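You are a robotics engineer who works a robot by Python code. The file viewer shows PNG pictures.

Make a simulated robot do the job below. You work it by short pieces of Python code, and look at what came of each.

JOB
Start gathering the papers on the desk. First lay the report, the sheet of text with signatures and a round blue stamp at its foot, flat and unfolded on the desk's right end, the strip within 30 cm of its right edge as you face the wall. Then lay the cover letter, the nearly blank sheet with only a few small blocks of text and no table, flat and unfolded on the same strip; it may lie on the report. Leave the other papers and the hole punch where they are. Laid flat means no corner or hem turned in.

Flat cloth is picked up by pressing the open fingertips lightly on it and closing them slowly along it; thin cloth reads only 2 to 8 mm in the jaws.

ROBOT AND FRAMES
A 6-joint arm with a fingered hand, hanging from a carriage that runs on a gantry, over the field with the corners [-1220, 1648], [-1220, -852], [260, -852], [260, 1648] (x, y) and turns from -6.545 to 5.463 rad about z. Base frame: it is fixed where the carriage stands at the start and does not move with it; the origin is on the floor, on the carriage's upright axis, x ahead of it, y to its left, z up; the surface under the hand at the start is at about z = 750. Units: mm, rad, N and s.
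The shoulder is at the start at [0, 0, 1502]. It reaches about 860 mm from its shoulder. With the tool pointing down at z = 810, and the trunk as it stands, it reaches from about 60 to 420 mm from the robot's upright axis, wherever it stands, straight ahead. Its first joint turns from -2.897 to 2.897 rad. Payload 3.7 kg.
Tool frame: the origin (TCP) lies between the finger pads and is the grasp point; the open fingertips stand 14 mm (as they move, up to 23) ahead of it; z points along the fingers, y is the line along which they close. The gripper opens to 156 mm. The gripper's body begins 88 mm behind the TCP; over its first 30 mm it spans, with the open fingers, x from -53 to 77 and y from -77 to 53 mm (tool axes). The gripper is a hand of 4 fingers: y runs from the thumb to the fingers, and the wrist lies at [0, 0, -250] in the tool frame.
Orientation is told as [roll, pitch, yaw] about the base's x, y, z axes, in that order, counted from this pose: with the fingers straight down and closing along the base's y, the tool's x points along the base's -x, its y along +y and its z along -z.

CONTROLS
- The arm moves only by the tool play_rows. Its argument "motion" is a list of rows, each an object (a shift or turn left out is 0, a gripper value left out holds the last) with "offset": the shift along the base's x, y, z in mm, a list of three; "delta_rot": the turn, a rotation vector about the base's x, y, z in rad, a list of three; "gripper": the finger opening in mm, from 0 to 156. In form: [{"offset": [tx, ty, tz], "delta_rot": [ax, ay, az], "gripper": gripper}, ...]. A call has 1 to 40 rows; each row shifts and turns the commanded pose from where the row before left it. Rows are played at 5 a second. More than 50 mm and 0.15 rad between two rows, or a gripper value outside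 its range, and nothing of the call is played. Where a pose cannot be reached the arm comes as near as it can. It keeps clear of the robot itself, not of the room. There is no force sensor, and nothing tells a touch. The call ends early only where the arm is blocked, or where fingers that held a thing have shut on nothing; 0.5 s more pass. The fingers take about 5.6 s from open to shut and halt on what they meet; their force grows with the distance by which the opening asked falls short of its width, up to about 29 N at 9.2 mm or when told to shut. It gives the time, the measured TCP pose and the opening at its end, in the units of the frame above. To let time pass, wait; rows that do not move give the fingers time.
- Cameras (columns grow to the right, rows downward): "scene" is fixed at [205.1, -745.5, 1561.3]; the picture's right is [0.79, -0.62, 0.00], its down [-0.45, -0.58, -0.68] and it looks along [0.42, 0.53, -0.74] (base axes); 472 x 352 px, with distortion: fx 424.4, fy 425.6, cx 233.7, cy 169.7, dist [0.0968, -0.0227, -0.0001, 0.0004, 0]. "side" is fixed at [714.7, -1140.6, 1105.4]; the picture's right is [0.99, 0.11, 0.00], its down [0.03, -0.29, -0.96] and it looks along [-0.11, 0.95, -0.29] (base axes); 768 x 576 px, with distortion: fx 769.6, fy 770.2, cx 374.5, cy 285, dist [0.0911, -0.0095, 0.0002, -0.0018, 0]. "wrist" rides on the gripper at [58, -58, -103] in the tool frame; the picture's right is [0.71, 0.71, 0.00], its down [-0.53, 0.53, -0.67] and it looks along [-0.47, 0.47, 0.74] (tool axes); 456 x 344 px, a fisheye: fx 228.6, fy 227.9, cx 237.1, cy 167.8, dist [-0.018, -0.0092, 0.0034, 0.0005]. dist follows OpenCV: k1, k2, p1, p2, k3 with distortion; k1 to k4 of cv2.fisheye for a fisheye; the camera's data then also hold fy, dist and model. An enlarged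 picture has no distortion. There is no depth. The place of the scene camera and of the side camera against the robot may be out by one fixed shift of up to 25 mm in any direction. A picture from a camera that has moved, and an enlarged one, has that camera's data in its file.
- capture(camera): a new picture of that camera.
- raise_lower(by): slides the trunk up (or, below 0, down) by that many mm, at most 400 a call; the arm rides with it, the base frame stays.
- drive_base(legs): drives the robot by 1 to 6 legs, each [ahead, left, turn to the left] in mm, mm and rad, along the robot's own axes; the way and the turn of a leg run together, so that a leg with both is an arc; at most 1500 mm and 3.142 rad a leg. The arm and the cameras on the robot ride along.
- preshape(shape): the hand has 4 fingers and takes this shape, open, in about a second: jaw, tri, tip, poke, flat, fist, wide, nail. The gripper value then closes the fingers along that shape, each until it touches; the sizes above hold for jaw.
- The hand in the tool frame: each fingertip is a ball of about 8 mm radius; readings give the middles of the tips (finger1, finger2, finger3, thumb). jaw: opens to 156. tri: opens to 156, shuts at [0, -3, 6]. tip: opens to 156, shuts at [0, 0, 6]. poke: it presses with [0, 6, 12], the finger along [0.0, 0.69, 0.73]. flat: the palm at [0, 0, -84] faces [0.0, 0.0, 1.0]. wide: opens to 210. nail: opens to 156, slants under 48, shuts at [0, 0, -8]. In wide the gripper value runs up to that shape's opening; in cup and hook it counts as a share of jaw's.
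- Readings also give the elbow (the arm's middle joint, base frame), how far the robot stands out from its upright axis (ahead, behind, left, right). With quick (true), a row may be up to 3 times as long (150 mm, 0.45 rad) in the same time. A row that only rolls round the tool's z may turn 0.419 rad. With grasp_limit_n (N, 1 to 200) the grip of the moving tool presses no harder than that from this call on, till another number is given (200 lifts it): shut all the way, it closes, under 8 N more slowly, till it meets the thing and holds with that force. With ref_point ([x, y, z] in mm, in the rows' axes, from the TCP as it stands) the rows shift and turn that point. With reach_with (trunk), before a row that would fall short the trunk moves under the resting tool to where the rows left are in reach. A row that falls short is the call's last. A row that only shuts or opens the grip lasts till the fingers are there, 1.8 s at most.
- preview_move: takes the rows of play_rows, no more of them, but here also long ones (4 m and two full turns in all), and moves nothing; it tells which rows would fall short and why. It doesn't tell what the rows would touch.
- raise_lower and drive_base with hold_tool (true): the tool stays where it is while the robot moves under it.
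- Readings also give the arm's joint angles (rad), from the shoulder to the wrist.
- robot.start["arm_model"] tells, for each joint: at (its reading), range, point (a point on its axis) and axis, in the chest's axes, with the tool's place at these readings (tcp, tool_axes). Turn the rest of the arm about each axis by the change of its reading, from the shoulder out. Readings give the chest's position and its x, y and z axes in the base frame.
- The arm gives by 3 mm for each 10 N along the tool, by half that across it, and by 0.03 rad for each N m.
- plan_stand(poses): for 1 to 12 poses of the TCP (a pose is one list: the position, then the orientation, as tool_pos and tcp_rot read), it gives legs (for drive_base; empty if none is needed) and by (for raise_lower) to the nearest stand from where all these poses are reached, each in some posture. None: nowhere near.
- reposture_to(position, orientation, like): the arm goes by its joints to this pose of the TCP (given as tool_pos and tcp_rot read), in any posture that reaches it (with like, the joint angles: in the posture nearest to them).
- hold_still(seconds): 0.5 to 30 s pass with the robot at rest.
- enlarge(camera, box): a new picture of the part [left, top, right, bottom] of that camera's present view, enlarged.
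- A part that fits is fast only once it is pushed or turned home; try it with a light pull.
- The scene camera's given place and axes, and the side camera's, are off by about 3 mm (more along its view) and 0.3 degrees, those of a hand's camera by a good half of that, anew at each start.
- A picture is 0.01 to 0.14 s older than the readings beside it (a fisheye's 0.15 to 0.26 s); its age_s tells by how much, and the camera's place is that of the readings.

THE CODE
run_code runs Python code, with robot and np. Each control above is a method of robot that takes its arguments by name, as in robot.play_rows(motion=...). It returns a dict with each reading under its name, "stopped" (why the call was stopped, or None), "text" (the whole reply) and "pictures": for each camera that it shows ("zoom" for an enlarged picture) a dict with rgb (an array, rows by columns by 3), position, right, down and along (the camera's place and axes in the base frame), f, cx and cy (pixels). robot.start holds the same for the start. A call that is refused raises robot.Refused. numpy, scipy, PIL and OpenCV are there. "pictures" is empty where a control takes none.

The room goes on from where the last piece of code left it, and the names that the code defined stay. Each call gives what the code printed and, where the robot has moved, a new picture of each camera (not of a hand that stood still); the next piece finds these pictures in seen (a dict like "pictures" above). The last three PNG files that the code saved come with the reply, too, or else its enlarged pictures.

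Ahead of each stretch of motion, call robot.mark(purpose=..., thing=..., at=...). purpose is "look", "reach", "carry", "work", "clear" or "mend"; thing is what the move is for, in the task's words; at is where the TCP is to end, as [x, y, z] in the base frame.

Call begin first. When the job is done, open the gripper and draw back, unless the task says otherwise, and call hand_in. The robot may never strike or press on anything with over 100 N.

Request:
begin()

```text
The code runs in /workdir/runs/start0.
clock: 0.0
tool_pos: [387.1, -207.9, 1035.3]
tcp_rot: [-0.001, -0.001, -0.002]
gripper_width: 155.9
shape: jaw
fingertips: [[85.8, 0.0, 6.0], [-0.6, 85.8, 5.2], [-85.3, 0.0, 5.6], [0.1, -86.8, 6.0]]
joint angles: [0.49, 0.461, 0.0, 1.515, 0.0, -1.976, -2.063]
elbow: [162.7, -85.1, 1210.8]
trunk travel left (down, up): [-568.0, 111.0]
robot x, y, heading: [-0.6, 0.4, -0.004]
stands out: [483.0, 94.0, 94.0, 302.0]
chest position: [-0.3, -0.5, 1502.4]
chest axes: [[1.0, 0.0, 0.0], [0.0, 1.0, 0.0], [0.0, 0.0, 1.0]]
at 0 s; pictures: scene, wrist, side
```

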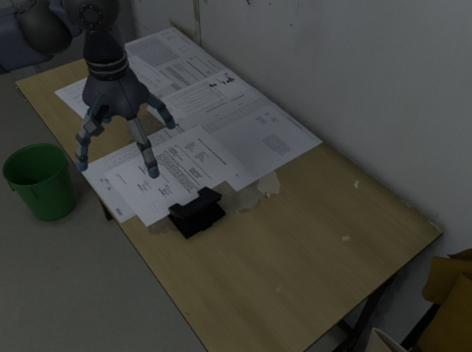

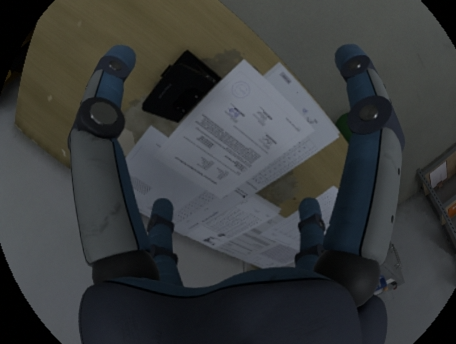

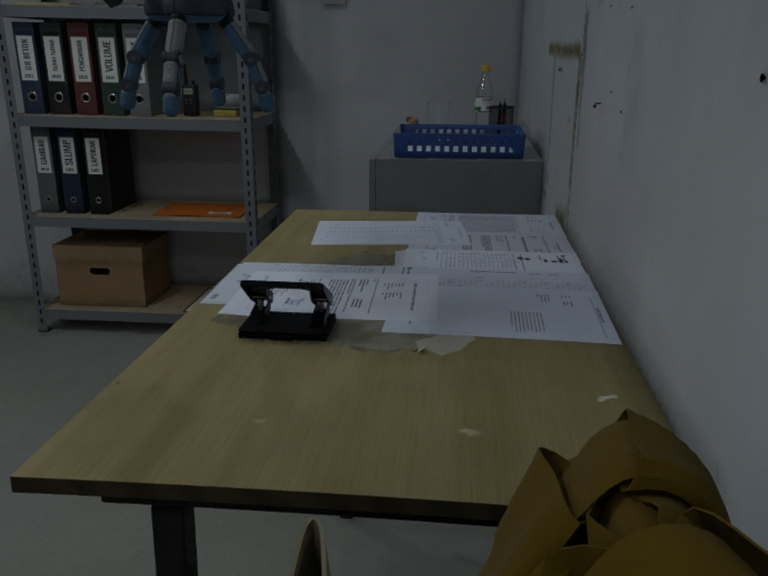

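```python
from PIL import Image
import cv2
print(robot.start.keys())
for k,v in robot.start.items():
    if k not in('pictures','text'): print(k,v)
for k,p in robot.start['pictures'].items():
    print(k,{a:b for a,b in p.items() if a!='rgb'})
z1=robot.enlarge(camera='scene',box=[60,80,260,250])['pictures']['zoom']
z2=robot.enlarge(camera='scene',box=[160,60,340,210])['pictures']['zoom']
z3=robot.enlarge(camera='wrist',box=[110,40,350,260])['pictures']['zoom']
for z in (z1,z2,z3): print(z['rgb'].shape,{a:b for a,b in z.items() if a!='rgb'})
```

```text
dict_keys(['stopped', 'text', 'clock', 'tool_pos', 'tcp_rot', 'gripper_width', 'shape', 'fingertips', 'joint angles', 'elbow', 'trunk travel left (down, up)', 'robot x, y, heading', 'stands out', 'chest position', 'chest axes', 'pictures', 'arm_model'])
stopped None
clock 0.0
tool_pos [387.1, -207.9, 1035.3]
tcp_rot [-0.001, -0.001, -0.002]
gripper_width 155.9
shape jaw
fingertips [[85.8, 0.0, 6.0], [-0.6, 85.8, 5.2], [-85.3, 0.0, 5.6], [0.1, -86.8, 6.0]]
joint angles [0.49, 0.461, 0.0, 1.515, 0.0, -1.976, -2.063]
elbow [162.7, -85.1, 1210.8]
trunk travel left (down, up) [-568.0, 111.0]
robot x, y, heading [-0.6, 0.4, -0.004]
stands out [483.0, 94.0, 94.0, 302.0]
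chest position [-0.3, -0.5, 1502.4]
chest axes [[1.0, 0.0, 0.0], [0.0, 1.0, 0.0], [0.0, 0.0, 1.0]]
arm_model {'at': [0.49114, 0.46042, 0.0, 1.51547, 0.00035, -1.97589, -2.06246], 'range': [[-2.86234, 2.86234], [-1.15192, 2.16421], [0.0, 0.0], [0.03491, 2.56563], [-1.46608, 1.46608], [-2.00713, 2.00713], [-3.00197, 3.00197]], 'point': [[0.0, 0.0, 98.4], [0.0, 0.0, 0.0], [39.9, -21.3, -91.2], [160.7, -85.9, -288.5], [328.9, -175.9, -244.9], [388.1, -207.6, -216.1], [388.1, -207.6, -286.1]], 'axis': [[0.0, 0.0, -1.0], [-0.4716, -0.8818, 0.0], [0.0, 0.0, 0.0], [-0.4716, -0.8818, 0.0], [0.3474, -0.1858, -0.9191], [-0.472, -0.8816, -0.0002], [0.0001, 0.0002, -1.0]], 'slides': [False, False, False, False, False, False, False], 'tcp': [388.1, -207.6, -466.4], 'tool_axes': [[-1.0, -0.0001, -0.0001], [-0.0001, 1.0, 0.0002], [0.0001, 0.0002, -1.0]]}
scene {'position': array([ 205.1, -745.5, 1561.3]), 'right': array([ 0.7884, -0.6151,  0.    ]), 'down': array([-0.4527, -0.5802, -0.677 ]), 'along': array([ 0.4165,  0.5338, -0.7359]), 'f': 424.4, 'cx': 233.7, 'cy': 169.7, 'fy': 425.6, 'dist': array([ 0.0968, -0.0227, -0.0001,  0.0004,  0.    ]), 'model': 'radial', 'age_s': 0.019}
wrist {'position': array([ 329.6, -265.4, 1139.9]), 'right': array([-7.076e-01,  7.066e-01, -7.000e-04]), 'down': array([0.5259, 0.5274, 0.6673]), 'along': array([ 0.4719,  0.4718, -0.7447]), 'f': 228.6, 'cx': 237.1, 'cy': 167.8, 'fy': 227.9, 'dist': array([-0.018 , -0.0092,  0.0034,  0.0005]), 'model': 'fisheye', 'age_s': 0.217}
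side {'position': array([  714.7, -1140.6,  1105.4]), 'right': array([0.9937, 0.1121, 0.    ]), 'down': array([ 0.0326, -0.2889, -0.9568]), 'along': array([-0.1072,  0.9508, -0.2908]), 'f': 769.6, 'cx': 374.5, 'cy': 285.0, 'fy': 770.2, 'dist': array([ 0.0911, -0.0095,  0.0002, -0.0018,  0.    ]), 'model': 'radial', 'age_s': 0.042}
(351, 472, 3) {'position': array([ 205.1, -745.5, 1561.3]), 'right': array([ 0.7884, -0.6151,  0.    ]), 'down': array([-0.4527, -0.5802, -0.677 ]), 'along': array([ 0.4165,  0.5338, -0.7359]), 'f': 881.8, 'cx': 386.5, 'cy': 184.9, 'age_s': 0.019}
(351, 472, 3) {'position': array([ 205.1, -745.5, 1561.3]), 'right': array([ 0.7884, -0.6151,  0.    ]), 'down': array([-0.4527, -0.5802, -0.677 ]), 'along': array([ 0.4165,  0.5338, -0.7359]), 'f': 1000.3, 'cx': 198.1, 'cy': 256.1, 'age_s': 0.019}
(456, 456, 3) {'position': array([ 329.6, -265.4, 1139.9]), 'right': array([-7.076e-01,  7.066e-01, -7.000e-04]), 'down': array([0.5259, 0.5274, 0.6673]), 'along': array([ 0.4719,  0.4718, -0.7447]), 'f': 337.6, 'cx': 245.1, 'cy': 268.7, 'age_s': 0.217}
at 0 s; pictures: 002_zoom.png, 003_zoom.png, 004_zoom.png
```

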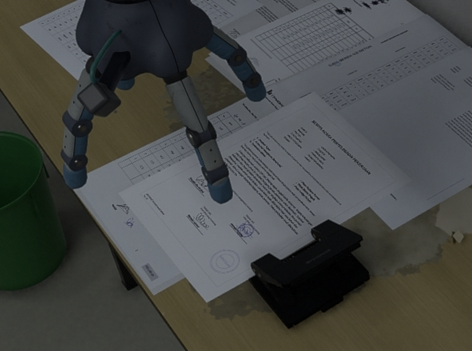

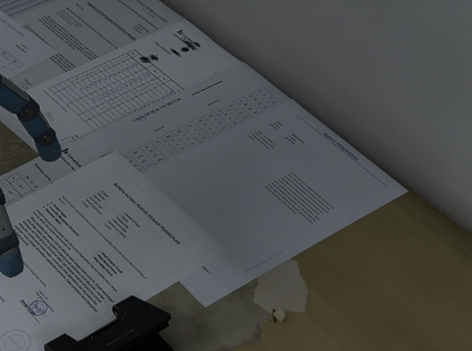

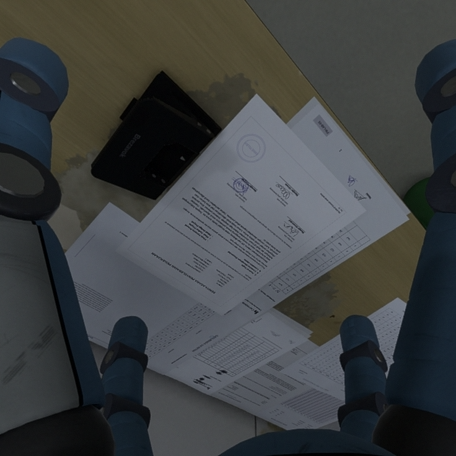

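```python
def proj(p,P):
    P=np.asarray(P,float); d=P-p['position']
    x=d@p['right']; y=d@p['down']; z=d@p['along']
    fy=p.get('fy',p['f'])
    m=p.get('model')
    if m=='fisheye':
        r=np.hypot(x,y); th=np.arctan2(r,z); k=p['dist']
        td=th*(1+k[0]*th**2+k[1]*th**4+k[2]*th**6+k[3]*th**8)
        a=x/np.maximum(r,1e-9)*td; b=y/np.maximum(r,1e-9)*td
    else:
        zz=np.where(z>1,z,np.nan)
        a=x/zz;b=y/zz
        if m=='radial':
            k1,k2,p1,p2,k3=p['dist']; r2=a*a+b*b; s=1+k1*r2+k2*r2**2+k3*r2**3
            a,b=a*s+2*p1*a*b+p2*(r2+2*a*a), b*s+p1*(r2+2*b*b)+2*p2*a*b
    return np.stack([p['f']*a+p['cx'],fy*b+p['cy']],-1)
def ray(p,u,v):
    fy=p.get('fy',p['f']); K=np.array([[p['f'],0,p['cx']],[0,fy,p['cy']],[0,0,1]])
    pt=np.array([[[u,v]]],float); m=p.get('model')
    if m=='fisheye': a,b=cv2.fisheye.undistortPoints(pt,K,np.array(p['dist']))[0,0]
    elif m=='radial': a,b=cv2.undistortPoints(pt,K,np.array(p['dist']))[0,0]
    else: a,b=(u-p['cx'])/p['f'],(v-p['cy'])/fy
    d=a*p['right']+b*p['down']+p['along']; return d/np.linalg.norm(d)
def hit(p,u,v,z=750):
    d=ray(p,u,v); return p['position']+d*(z-p['position'][2])/d[2]
def ortho(ps,x0,x1,y0,y1,s=1.0,z=750,grid=50,gain=1.7,name=None):
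    # picture: up=+x, right=-y
    if isinstance(ps,dict): ps=[ps]
    xs=np.arange(x1,x0,-1/s); ys=np.arange(y1,y0,-1/s)
    X,Y=np.meshgrid(xs,ys,indexing='ij'); P=np.stack([X,Y,np.full_like(X,z)],-1)
    out=np.zeros(X.shape+(3,),np.uint8)
    for p in ps:
        uv=np.nan_to_num(proj(p,P),nan=-100).astype(np.float32)
        im=cv2.remap(p['rgb'],uv[...,0],uv[...,1],cv2.INTER_CUBIC)
        h,w=p['rgb'].shape[:2]
        ok=(uv[...,0]>1)&(uv[...,0]<w-2)&(uv[...,1]>1)&(uv[...,1]<h-2)
        out[ok]=im[ok]
    out=np.clip(out.astype(float)*gain,0,255).astype(np.uint8)
    if grid:
        o2=out.copy()
        for x in range(int(np.ceil(x0/grid))*grid,int(x1)+1,grid):
            r=int(round((x1-x)*s)); cv2.line(o2,(0,r),(out.shape[1],r),(255,0,0),1)
        for y in range(int(np.ceil(y0/grid))*grid,int(y1)+1,grid):
            c=int(round((y1-y)*s)); cv2.line(o2,(c,0),(c,out.shape[0]),(255,0,0),1)
        out=cv2.addWeighted(out,0.75,o2,0.25,0)
        for x in range(int(np.ceil(x0/grid))*grid,int(x1)+1,grid):
            r=int(round((x1-x)*s)); cv2.putText(out,str(x),(0,r-2),0,0.4,(255,255,0),1)
        for y in range(int(np.ceil(y0/grid))*grid,int(y1)+1,grid):
            c=int(round((y1-y)*s)); cv2.putText(out,str(y),(c+1,12),0,0.4,(0,255,255),1)
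    if name: Image.fromarray(out).save(name)
    return out
def tiles(cam,box,nx,ny):
    l,t,r,b=box; w=(r-l)/nx; h=(b-t)/ny; out=[]
    W,H={'scene':(472,352),'side':(768,576),'wrist':(456,344)}[cam]
    for i in range(nx):
        for j in range(ny):
            bx=[max(0,int(l+i*w-4)),max(0,int(t+j*h-4)),min(W,int(l+(i+1)*w+4)),min(H,int(t+(j+1)*h+4))]
            out.append(robot.enlarge(camera=cam,box=bx)['pictures']['zoom'])
    return out
S0=tiles('scene',[0,0,472,352],5,5)
ortho(S0,250,1000,-750,600,s=1.0,name='o_scene.png')
W0=tiles('wrist',[0,0,456,300],5,4)
ortho(W0,250,1000,-750,600,s=1.0,name='o_wrist.png')
D0=tiles('side',[0,190,720,530],6,4)
ortho(D0,250,1000,-750,600,s=1.0,name='o_side.png');
```

```text
at 0 s; pictures: o_scene.png, o_wrist.png, o_side.png
```

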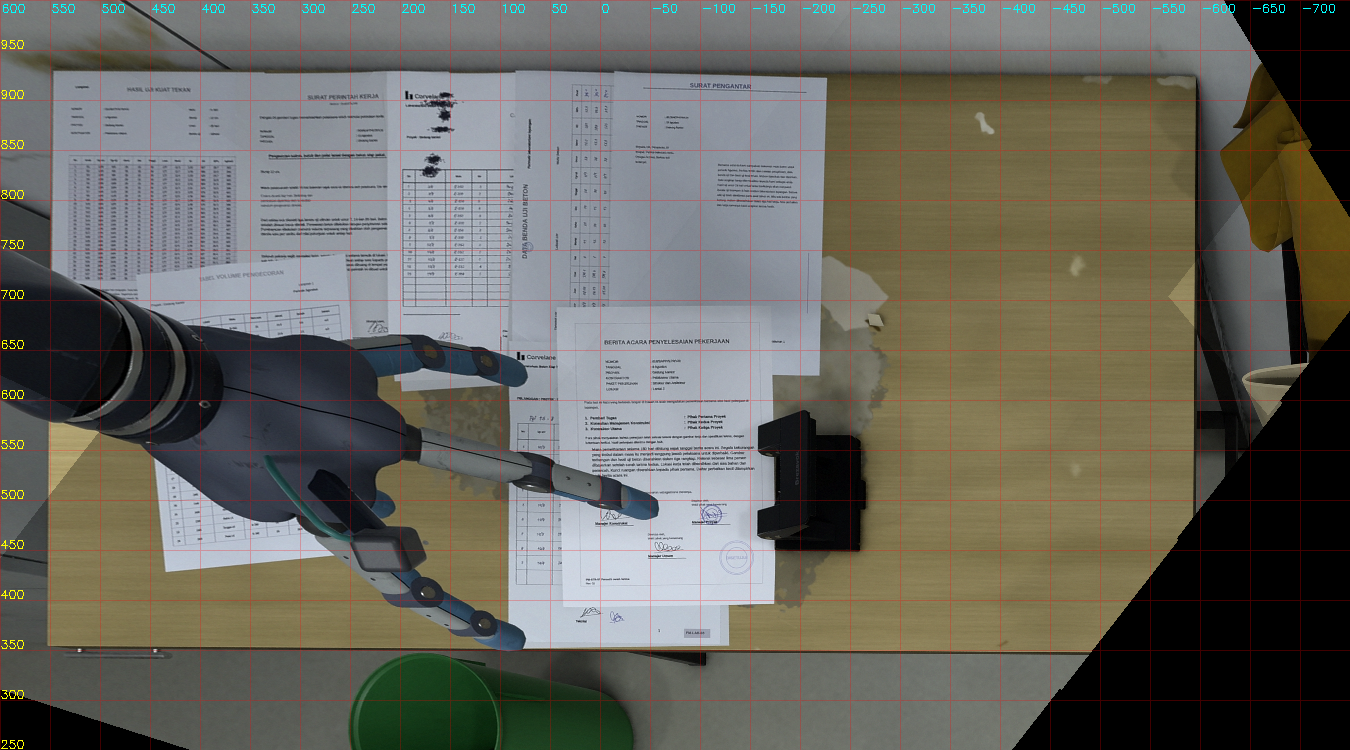

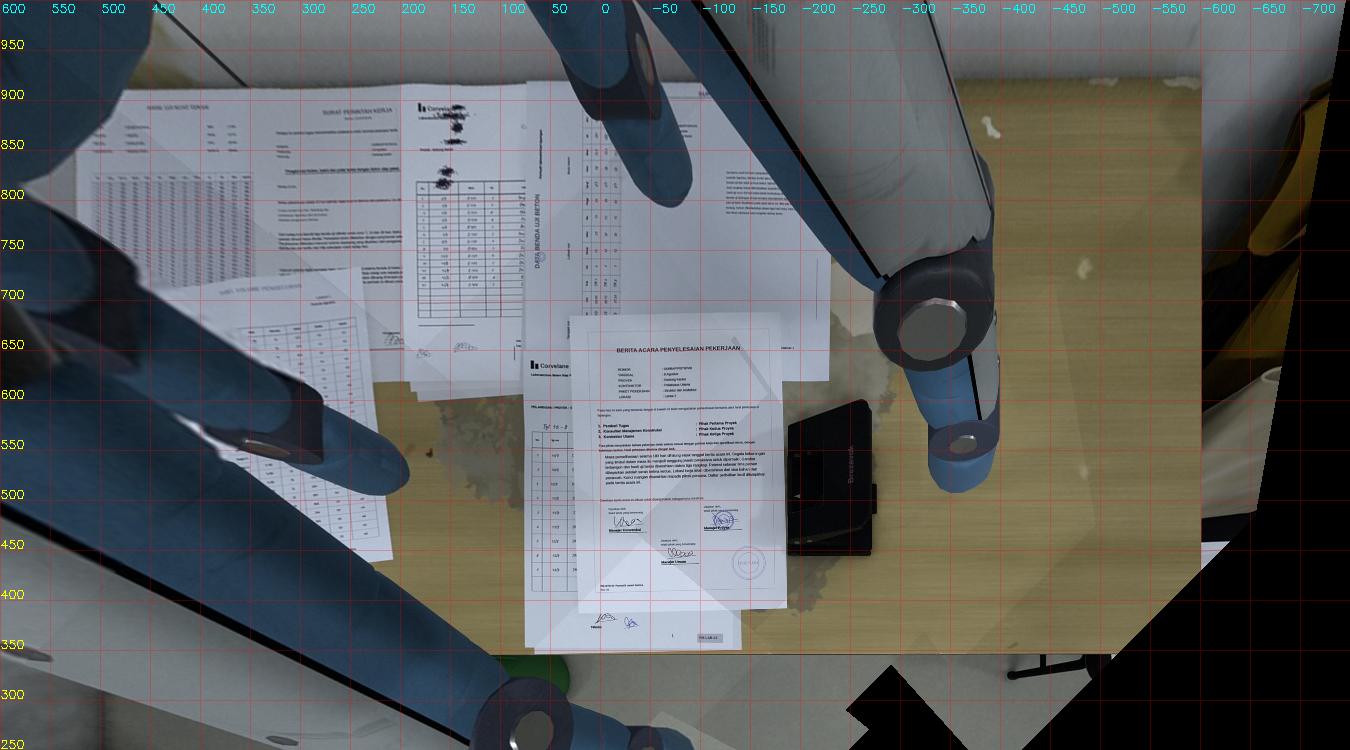

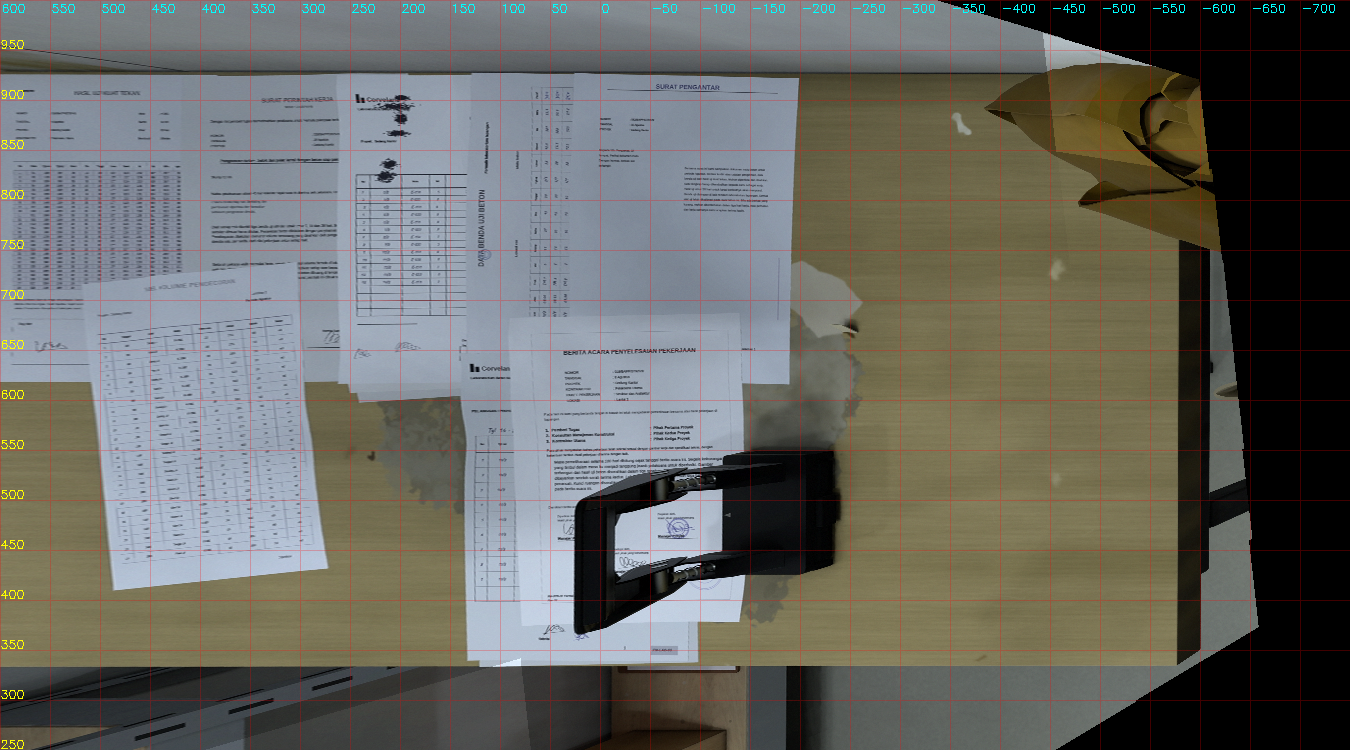

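```python
def zoom(cam,box,name,gain=1.8,up=1):
    z=robot.enlarge(camera=cam,box=box)['pictures']['zoom']
    im=np.clip(z['rgb'].astype(float)*gain,0,255).astype(np.uint8)
    if up!=1: im=cv2.resize(im,None,fx=up,fy=up,interpolation=cv2.INTER_CUBIC)
    Image.fromarray(im).save(name); return z
a=zoom('side',[190,250,350,350],'a.png')
b=zoom('side',[360,275,490,365],'b.png')
c=zoom('scene',[140,165,240,245],'c.png',up=2,gain=2.2)
```

```text
at 0 s; pictures: a.png, b.png, c.png
```

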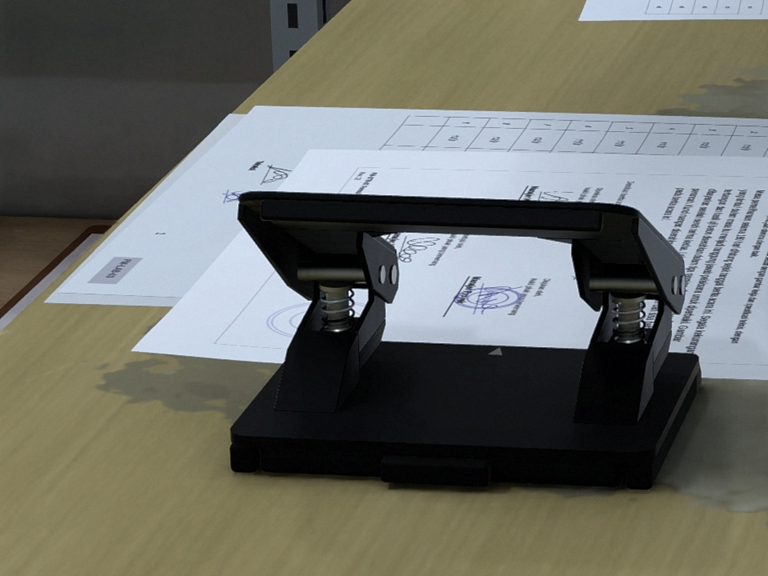

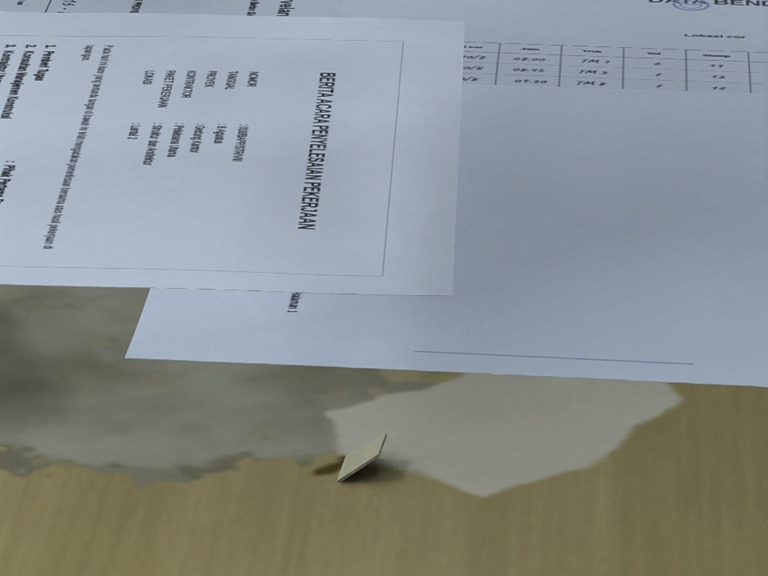

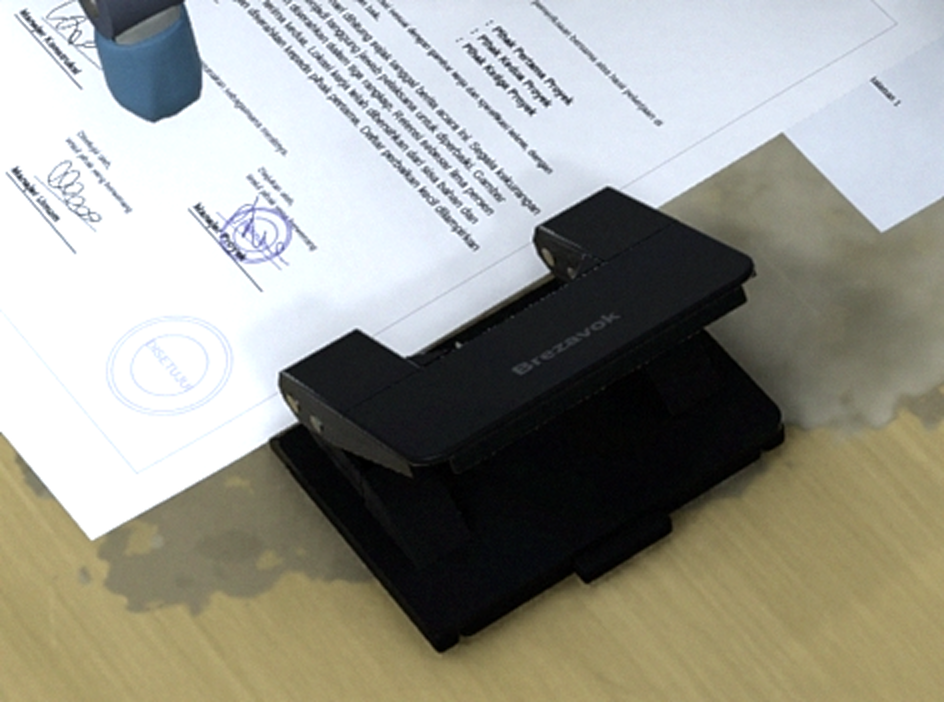

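```python
from scipy.spatial.transform import Rotation as Rot
R0=np.diag([-1.,1,-1])
def toolR(rpy): return Rot.from_euler('xyz',rpy).as_matrix()@R0
def tips(r): return np.array(r['tool_pos'])+np.array(r['fingertips'])@toolR(r['tcp_rot']).T
T0=tips(robot.start); print(T0)
def mark_tips(z,T,name,gain=2.2,up=2):
    im=np.clip(z['rgb'].astype(float)*gain,0,255).astype(np.uint8)
    im=cv2.resize(im,None,fx=up,fy=up,interpolation=cv2.INTER_CUBIC)
    for t in T:
        uv=(proj(z,t)+.5)*up-.5; rr=8*z['f']/((t-z['position'])@z['along'])*up
        print(name,uv.round(1),round(rr,1))
        if np.all(np.isfinite(uv)): cv2.circle(im,tuple(int(round(v)) for v in uv),int(rr),(255,0,0),1)
    Image.fromarray(im).save(name)
fa=robot.enlarge(camera='side',box=[110,20,290,140])['pictures']['zoom']; mark_tips(fa,T0,'a.png',up=1.5)
fb=robot.enlarge(camera='scene',box=[65,100,185,190])['pictures']['zoom']; mark_tips(fb,T0,'b.png')
```

```text
[[ 301.30620248 -207.73441219 1029.21420601]
 [ 387.87687369 -122.10662506 1030.01480526]
 [ 472.40537554 -208.07621099 1029.78530559]
 [ 386.83230164 -294.70559481 1029.38670594]]
a.png [ 86.7 644.8] 42.0
a.png [666.2 611.4] 39.1
a.png [964.6 650. ] 42.8
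a.png [352.3 688.3] 46.5
b.png [134.6 564.9] 37.0
b.png [319.1 190.8] 33.3
b.png [809.5 235.7] 33.7
b.png [684.7 619.8] 37.6
at 0 s; pictures: a.png, b.png
```

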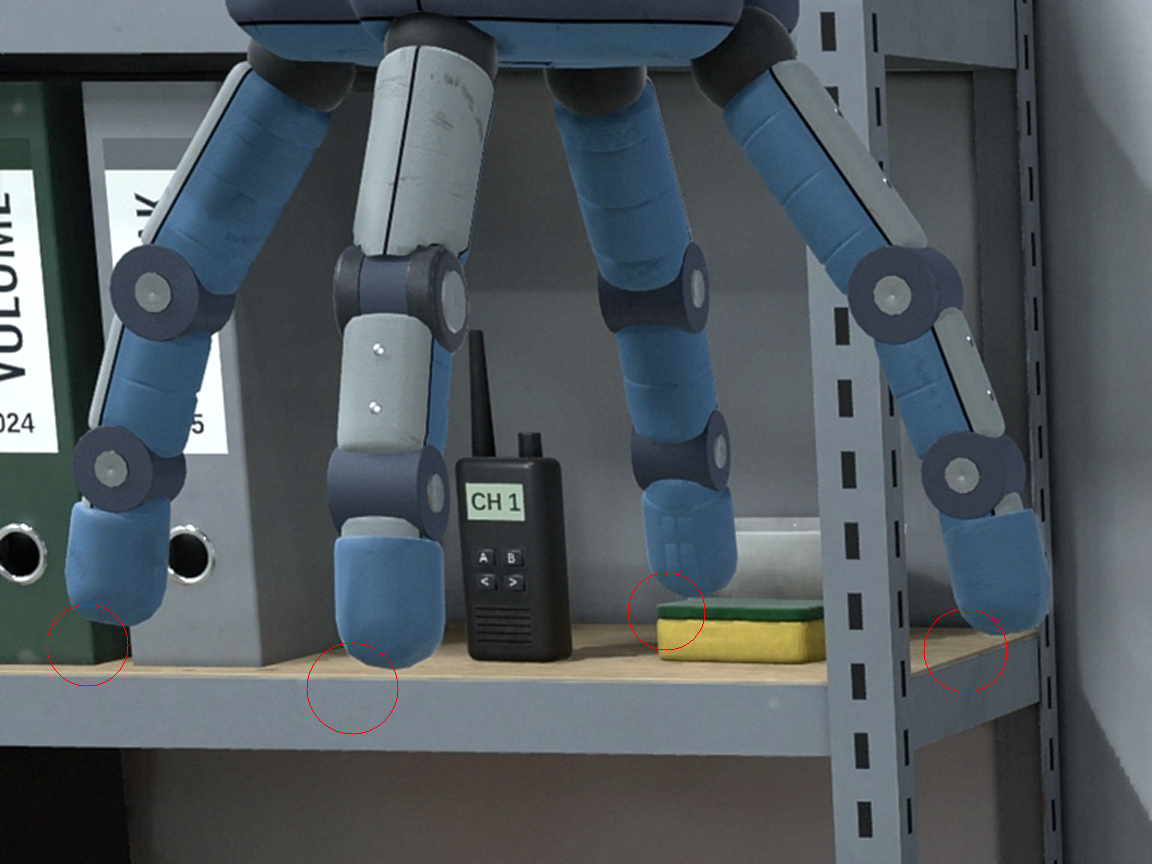

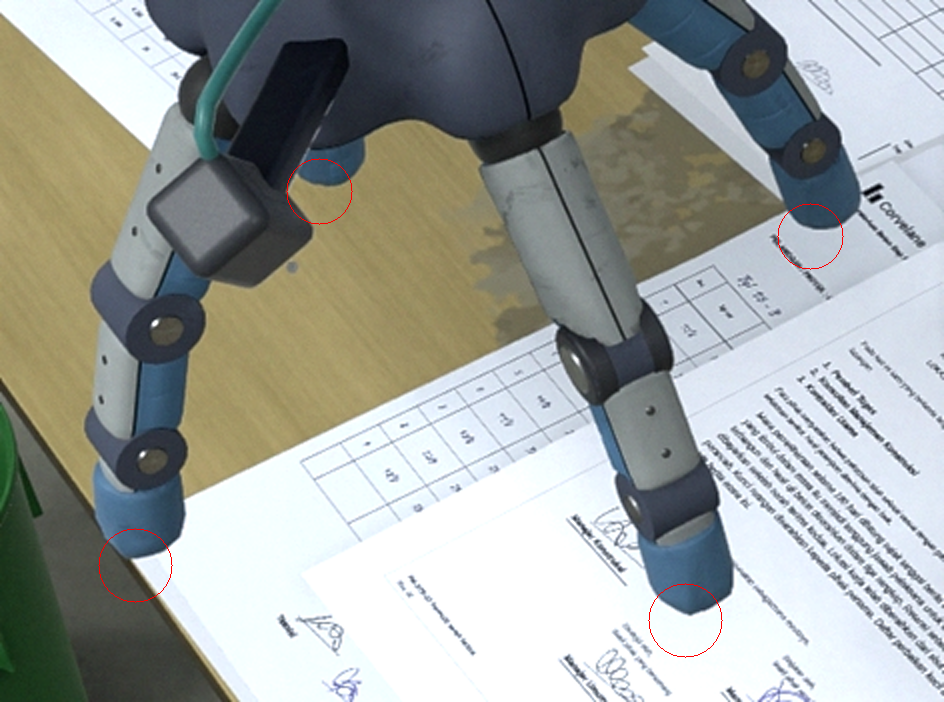

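```python
from scipy.optimize import least_squares
s=2.0; bx=(330,940,-620,300)
oS=ortho(S0,*bx,s=s,grid=0); oW=ortho(W0,*bx,s=s,grid=0); oD=ortho(D0,*bx,s=s,grid=0,z=761)
sift=cv2.SIFT_create(contrastThreshold=0.015)
def feats(o):
    g=cv2.GaussianBlur(cv2.cvtColor(o,cv2.COLOR_RGB2GRAY),(0,0),1.5); return sift.detectAndCompute(g,None)
def w(pt,z): return np.array([bx[1]-pt[1]/s,bx[3]-pt[0]/s,z])
def match(fa_,fb_,za,zb):
    m=cv2.BFMatcher().knnMatch(fa_[1],fb_[1],k=2)
    g=[x for x,y in m if x.distance<0.8*y.distance]
    A=np.array([w(fa_[0][x.queryIdx].pt,za) for x in g]);B=np.array([w(fb_[0][x.trainIdx].pt,zb) for x in g])
    k=np.linalg.norm(A-B,axis=1)<45;A=A[k];B=B[k]
    H,i=cv2.findHomography(A[:,:2],B[:,:2],cv2.RANSAC,2.0); i=i.ravel()>0
    return A[i],B[i]
fS,fW,fD=feats(oS),feats(oW),feats(oD)
M={('scene','wrist'):match(fS,fW,750,750),('scene','side'):match(fS,fD,750,761),('side','wrist'):match(fD,fW,761,750)}
for k,v in M.items(): print(k,len(v[0]),v[0].min(0),v[0].max(0))
cams=['scene','side','wrist']; C={k:robot.start['pictures'][k]['position'] for k in cams}
tipobs=[('side',ray(fa,u/1.5,v/1.5),T0[i]) for i,(u,v) in enumerate([(115,582),(692,557),(1001,591),(390,621)])]
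tipobs+=[('scene',ray(fb,u/2,v/2),T0[i]) for i,(u,v) in enumerate([(141,520),(329,151),(821,194),(691,574)])]
def unpack(x):
    o={}
    for i,k in enumerate(cams):
        o[k]=(x[6*i:6*i+3]+(x[18:21] if k!='wrist' else 0),Rot.from_rotvec(x[6*i+3:6*i+6]).as_matrix())
    return o
def re(k,A,o,z):
    d=(A-C[k])@o[k][1].T; c=C[k]+o[k][0]; return c+d*((z-c[2])/d[:,2])[:,None]
def res(x):
    o=unpack(x); z=x[21]; r=[]
    for (a,b),(A,B) in M.items(): r+=list(((re(a,A,o,z)-re(b,B,o,z))[:,:2]/1.0).ravel())
    for k,d,T in tipobs:
        d=o[k][1]@d; e=T-(C[k]+o[k][0]); r+=list((e-d*(e@d))/0.8)
    for i,k in enumerate(cams):
        f=0.55 if k=='wrist' else 1
        r+=list(x[6*i:6*i+3]/(2.5*f))+list(x[6*i+3:6*i+6]/(0.004*f))
    r+=list(x[18:21]/15)
    return np.array(r)
x0=np.zeros(22);x0[21]=750
sol=least_squares(res,x0,x_scale='jac'); print(sol.x.round(4),sol.cost,len(sol.fun))
print(np.sqrt(np.diag(np.linalg.inv(sol.jac.T@sol.jac))).round(4))
CO=unpack(sol.x)
def fix(p,k):
    q=dict(p); t,R=CO[k]; q['position']=p['position']+t
    for a in('right','down','along'): q[a]=R@p[a]
    return q
ZD=sol.x[21]
ortho([fix(p,'scene') for p in S0],320,950,-640,150,s=1.6,z=ZD,name='o_scene.png')
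ortho([fix(p,'wrist') for p in W0],320,950,-640,150,s=1.6,z=ZD,name='o_wrist.png')
ortho([fix(p,'side') for p in D0],320,950,-640,150,s=1.6,z=ZD,name='o_side.png');
```

```text
('scene', 'wrist') 1245 [ 357.86883545 -561.67694092  750.        ] [930.34905624 297.33363152 750.        ]
('scene', 'side') 946 [ 363.918396   -276.69995117  750.        ] [930.0022192 296.4333272 750.       ]
('side', 'wrist') 783 [ 358.07702637 -184.40237427  761.        ] [906.71238327 295.95094156 761.        ]
[ 4.841300e+00 -4.507800e+00 -9.100000e-03 -1.320000e-02  4.600000e-03
  4.900000e-03 -4.879400e+00  4.991500e+00 -2.551000e-01 -4.100000e-03
  2.900000e-03  8.500000e-03 -2.787100e+00 -5.501000e-01  9.820000e-02
 -4.400000e-03  2.900000e-03 -5.900000e-03 -1.345200e+00  1.741220e+01
 -9.478300e+00  7.608135e+02] 975.0611909878595 5993
[1.9426e+00 1.8921e+00 1.9072e+00 7.0000e-04 6.0000e-04 1.5000e-03
 1.9494e+00 1.9093e+00 1.8988e+00 2.0000e-04 2.0000e-04 1.6000e-03
 3.6570e-01 5.6000e-01 5.1750e-01 6.0000e-04 5.0000e-04 1.5000e-03
 2.1132e+00 2.7454e+00 1.9746e+00 9.3820e-01]
at 0 s; pictures: o_scene.png, o_wrist.png, o_side.png
```

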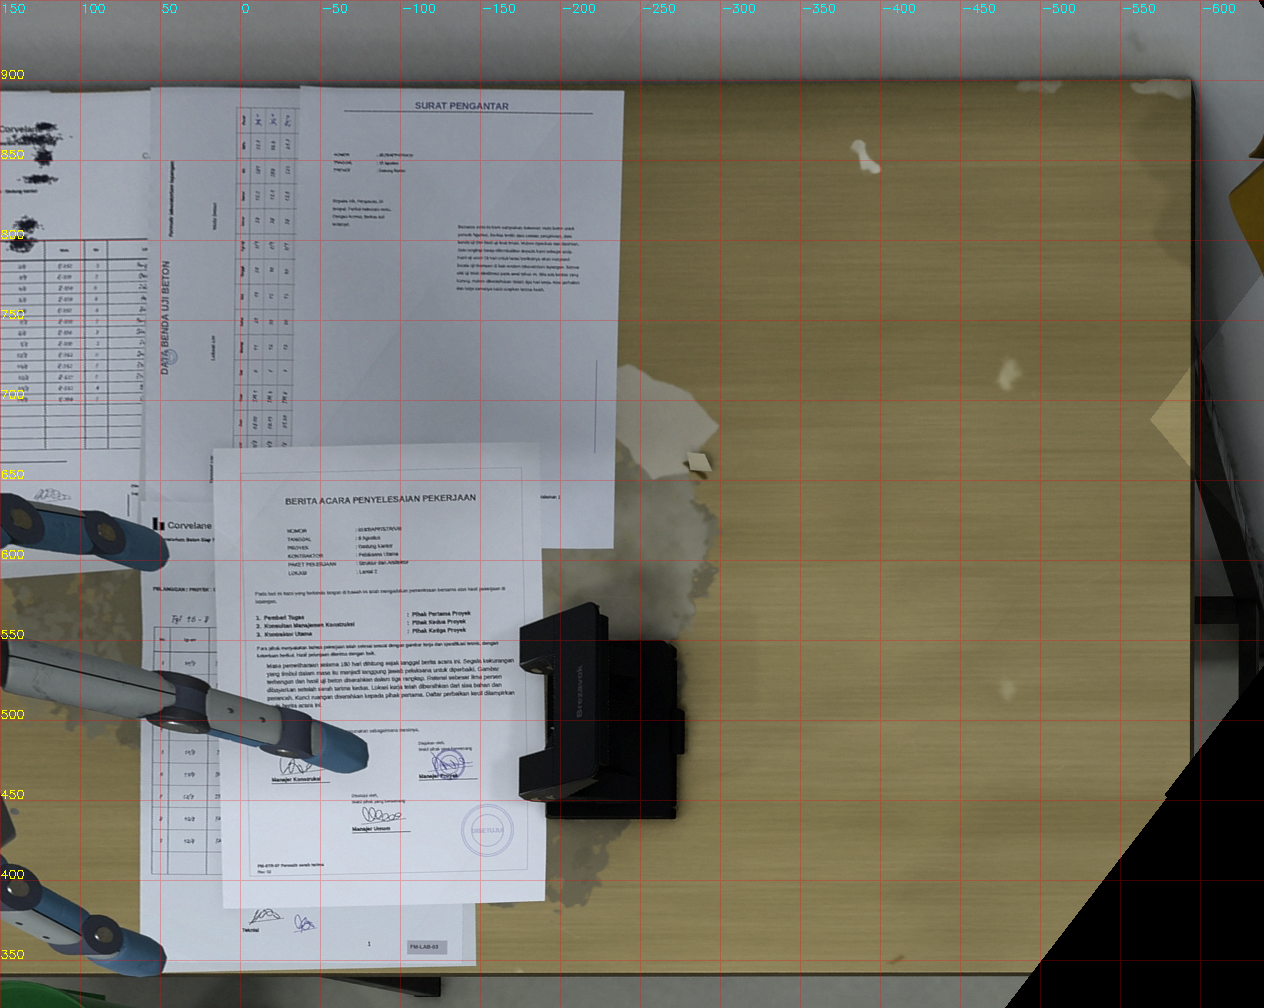

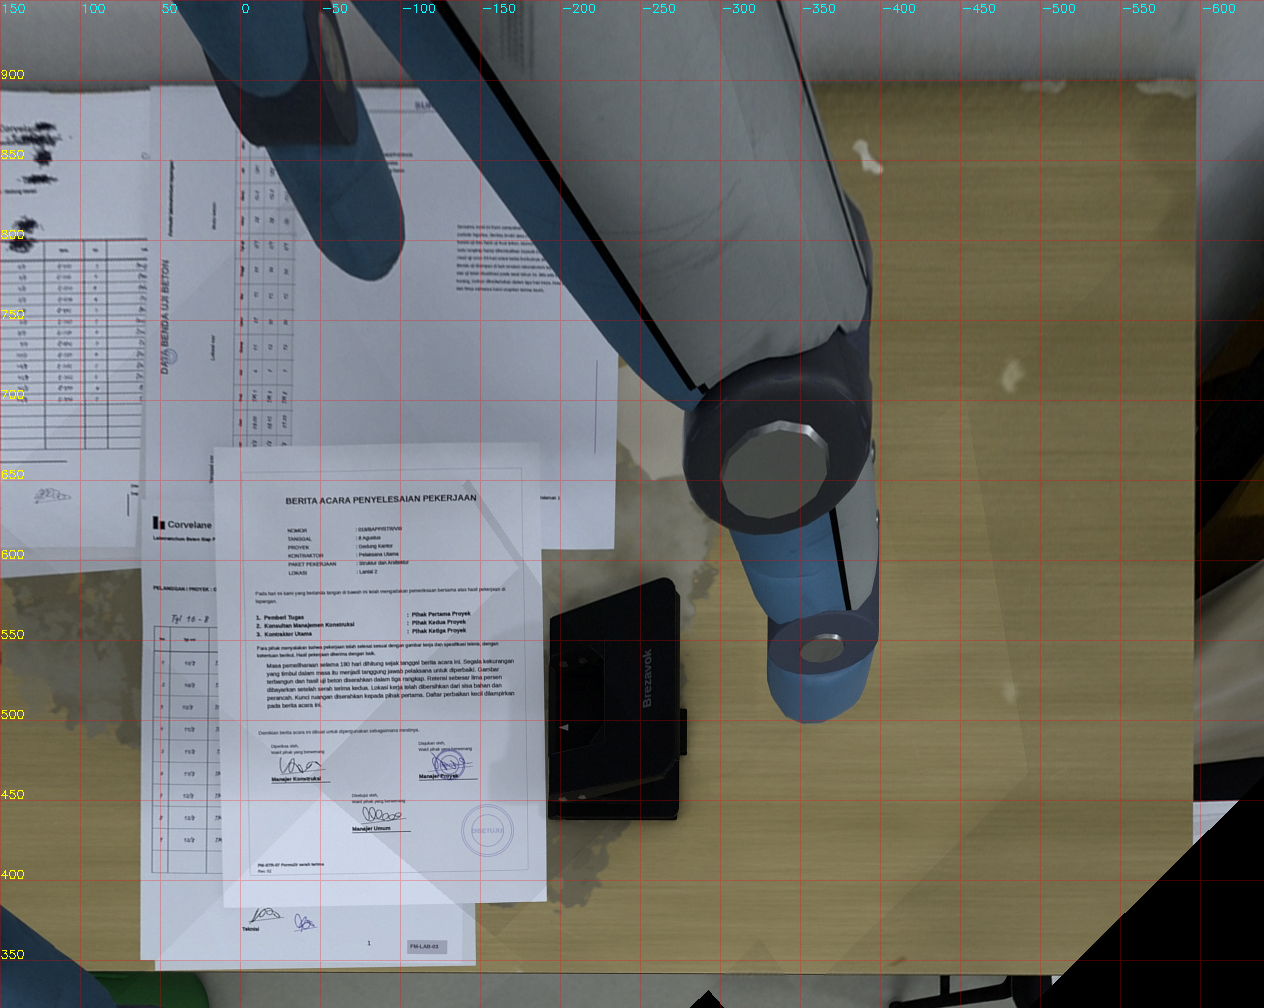

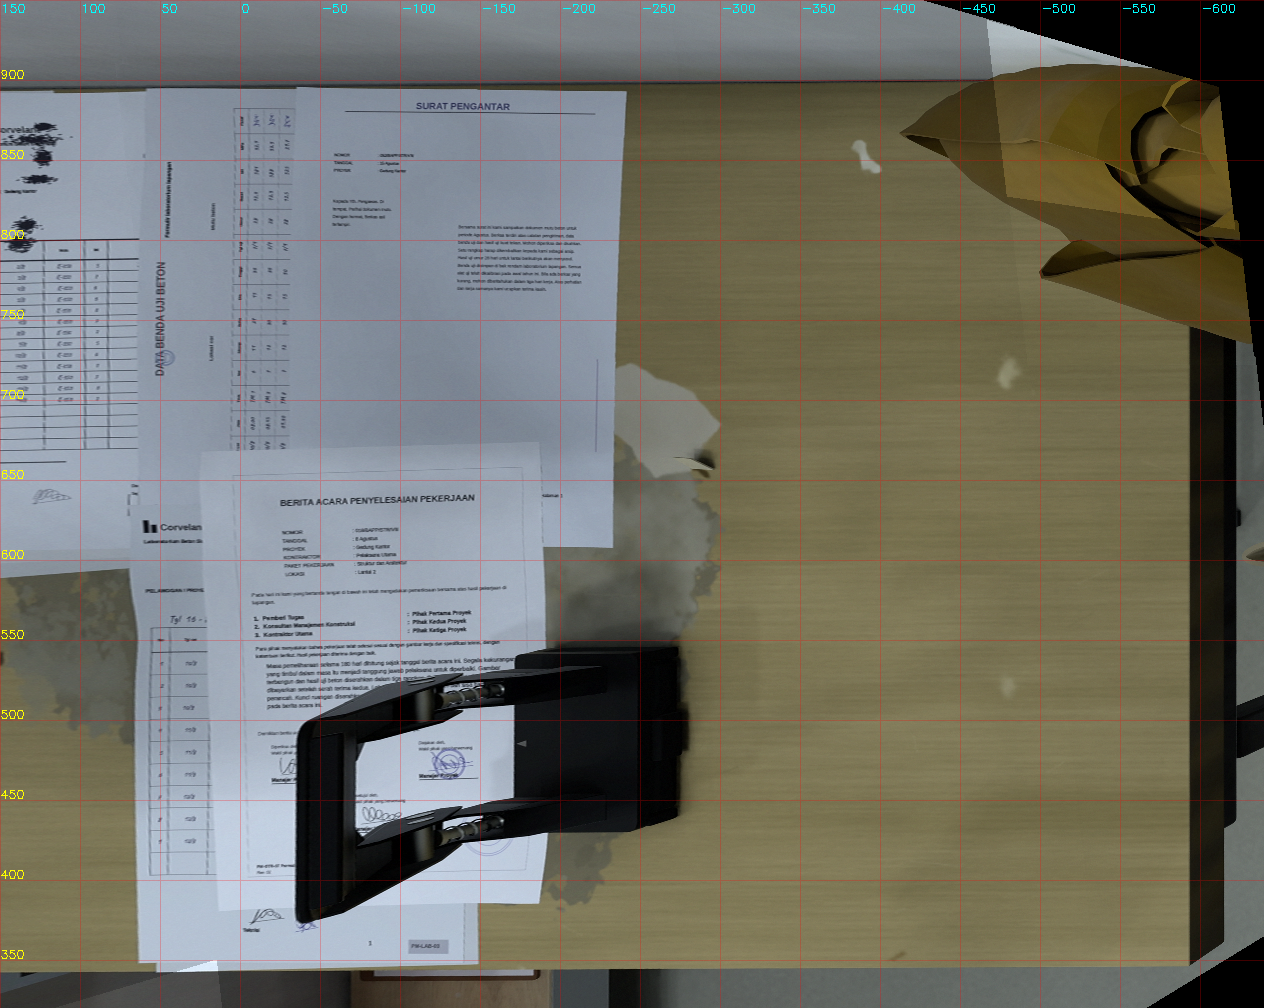

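```python
def unit(d): return d/np.linalg.norm(d,axis=-1,keepdims=True)
def tri2(c1,d1,c2,d2):
    n=np.cross(d1,d2); nn=(n*n).sum(-1); b=c2-c1
    t1=(np.cross(b,d2)*n).sum(-1)/nn; t2=(np.cross(b,d1)*n).sum(-1)/nn
    return (c1+d1*t1[...,None]+c2+d2*t2[...,None])/2,(n@b)/np.sqrt(nn),t1,t2
def pts(o,a,b,A,B):
    return tri2(C[a]+o[a][0],unit(A-C[a])@o[a][1].T,C[b]+o[b][0],unit(B-C[b])@o[b][1].T)
def res2(x):
    o=unpack(x); z=x[21]; r=[]
    for (a,b),(A,B) in M.items():
        P,gap,t1,t2=pts(o,a,b,A,B); sc=1800/(t1+t2); wgt=np.sqrt(25/len(A))
        r+=list(gap*sc/0.4*wgt)+list((P[:,2]-z)*sc/1.5*wgt)
    for k,d,T in tipobs:
        d=o[k][1]@d; e=T-(C[k]+o[k][0]); r+=list((e-d*(e@d))/1.0)
    for i,k in enumerate(cams):
        f=0.55 if k=='wrist' else 1
        r+=list(x[6*i:6*i+3]/(2.5*f))+list(x[6*i+3:6*i+6]/(0.004*f))
    r+=list(x[18:21]/15)
    return np.array(r)
sol=least_squares(res2,x0,x_scale='jac'); np.set_printoptions(suppress=True,linewidth=150); print(sol.x.round(4),sol.cost)
print(np.sqrt(np.diag(np.linalg.inv(sol.jac.T@sol.jac))).round(4))
CO=unpack(sol.x); ZD=sol.x[21]
o=ortho([fix(p,'scene') for p in S0],320,950,-640,150,s=1.6,z=ZD,name='o_scene.png')
ow=ortho([fix(p,'wrist') for p in W0],320,950,-640,150,s=1.6,z=ZD)
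P=np.vstack([pts(CO,a,b,A,B)[0] for (a,b),(A,B) in M.items() if 'side' in (a,b)])
for x in range(340,940,40):
    for y in range(-620,150,40):
        k=(abs(P[:,0]-x)<20)&(abs(P[:,1]-y)<20)
        if k.sum()>1: cv2.putText(ow,'%.1f'%(np.median(P[k,2])-750),(int((150-y)*1.6)-10,int((950-x)*1.6)),0,0.5,(255,0,0),2)
Image.fromarray(ow).save('o_wrist.png')
```

```text
[  0.727   -1.1428   0.1949  -0.0038  -0.0015   0.0049  -0.8452   1.1427  -0.3919  -0.0035  -0.0011   0.0017  -2.9106  -0.9069   0.8631   0.0036
   0.0011  -0.0026  -4.2577  -0.0075  -7.0894 753.9274] 17.728995147353125
[2.0471 1.9881 2.0207 0.0016 0.0014 0.0017 2.0552 2.0072 2.0139 0.0013 0.0013 0.002  0.5194 0.7697 0.7664 0.0015 0.0013 0.0016 2.2687 3.1786 2.3134
 1.3216]
at 0 s; pictures: o_scene.png, o_wrist.png
```

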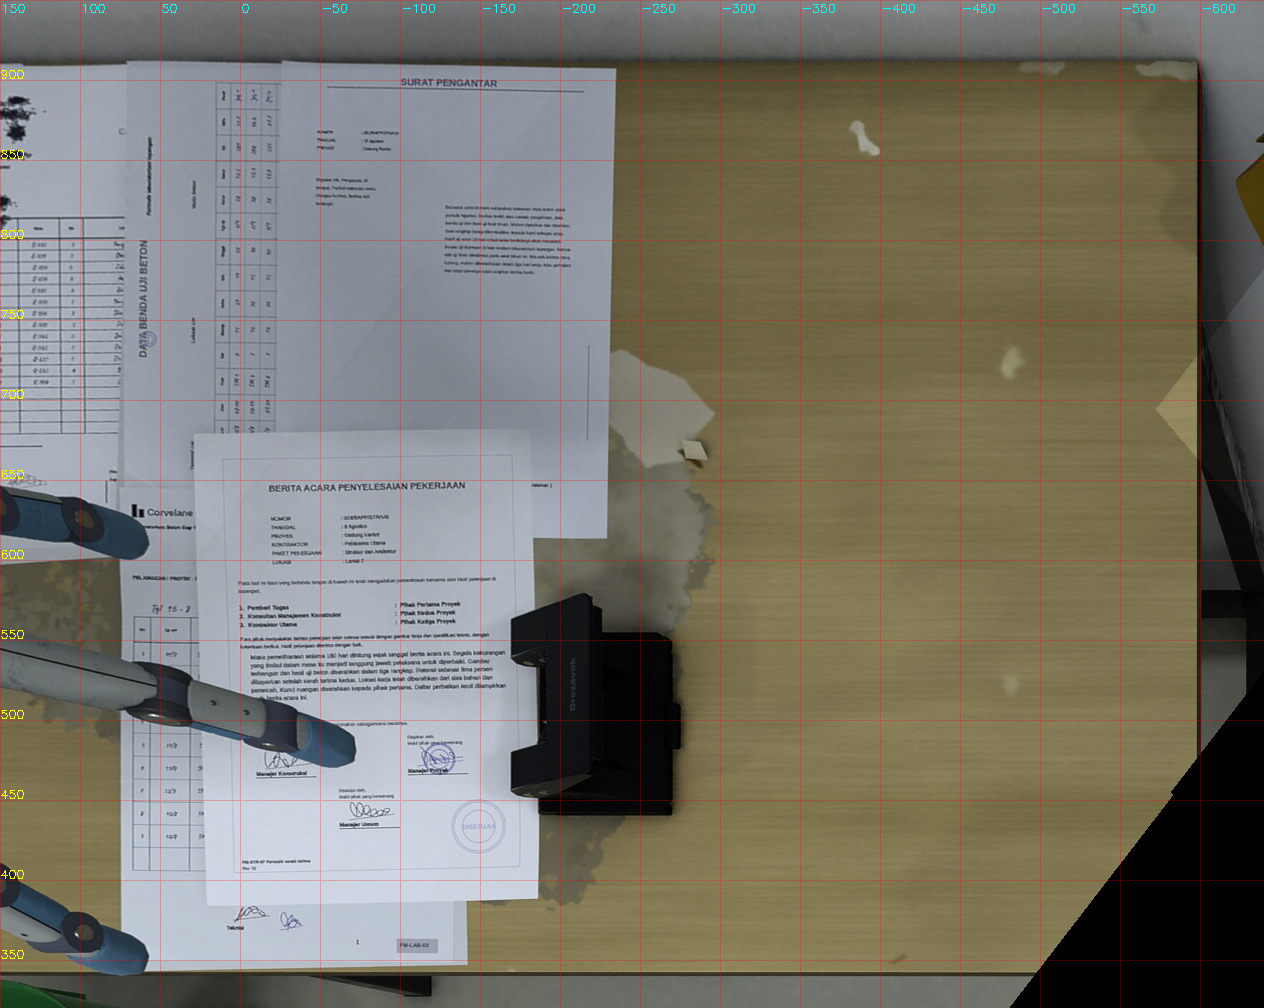

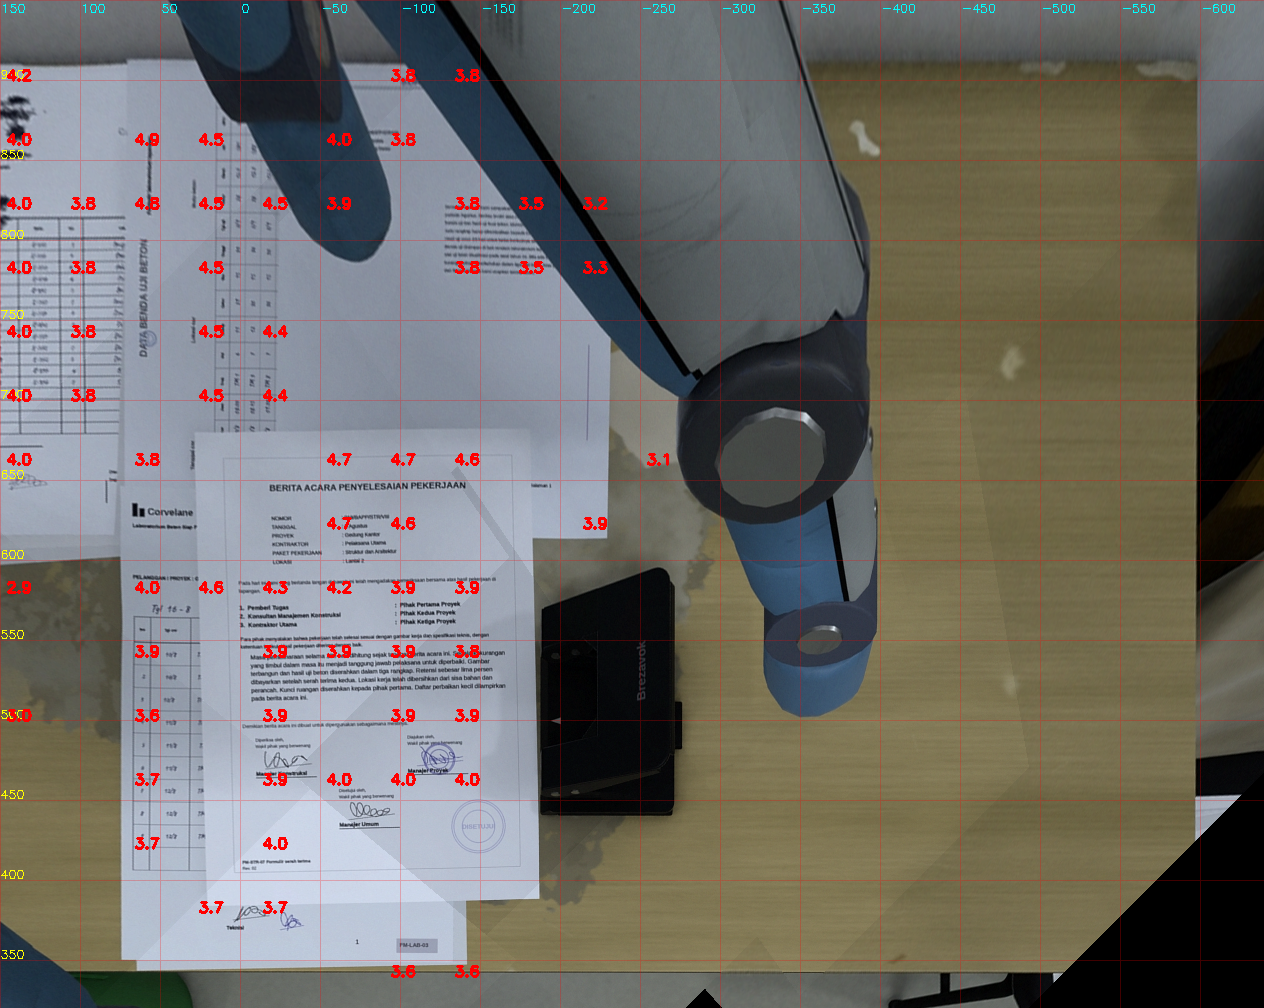

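```python
def tri(p,uv,q,uv2):
    P,g,_,_=tri2(p['position'],ray(p,*uv),q['position'],ray(q,*uv2)); return P.round(1),round(float(g),1)
A_,B_,C_=fix(a,'side'),fix(b,'side'),fix(c,'scene')
print('handle free near',tri(A_,(241,197),C_,(418/2,462/2)))
print('handle free far',tri(A_,(634,208),C_,(753/2,264/2)))
print('hinge far',tri(A_,(686,275),C_,(610/2,187/2)))
print('base near right bottom',tri(A_,(232,470),C_,(442/2,651/2)))
print('base far right bottom',tri(A_,(651,488),C_,(784/2,440/2)))
print('base near left top',tri(A_,(300,338),C_,(269/2,440/2)))
print('base far left top',hit(A_,698,355,763))
fl=fix(zoom('scene',[255,182,285,206],'a.png'),'scene')
bg=fix(zoom('scene',[360,220,472,352],'b.png',up=2),'scene')
ortho([fix(p,'wrist') for p in W0],370,700,-310,-100,s=3.5,z=ZD,grid=20,name='c.png',gain=2.0);
import time
```

```text
handle free near (array([ 445.4, -264.1,  825.6]), 0.3)
handle free far (array([ 545.7, -263.9,  825.9]), 1.2)
hinge far (array([ 547.9, -194.5,  786.9]), -1.9)
base near right bottom (array([ 441.5, -270.1,  754.3]), -0.6)
base far right bottom (array([ 550. , -269.5,  753.7]), 0.3)
base near left top (array([ 439. , -193.7,  763.7]), -0.1)
base far left top [ 549.85768508 -193.07711913  763.        ]
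at 0 s; pictures: a.png, b.png, c.png
```

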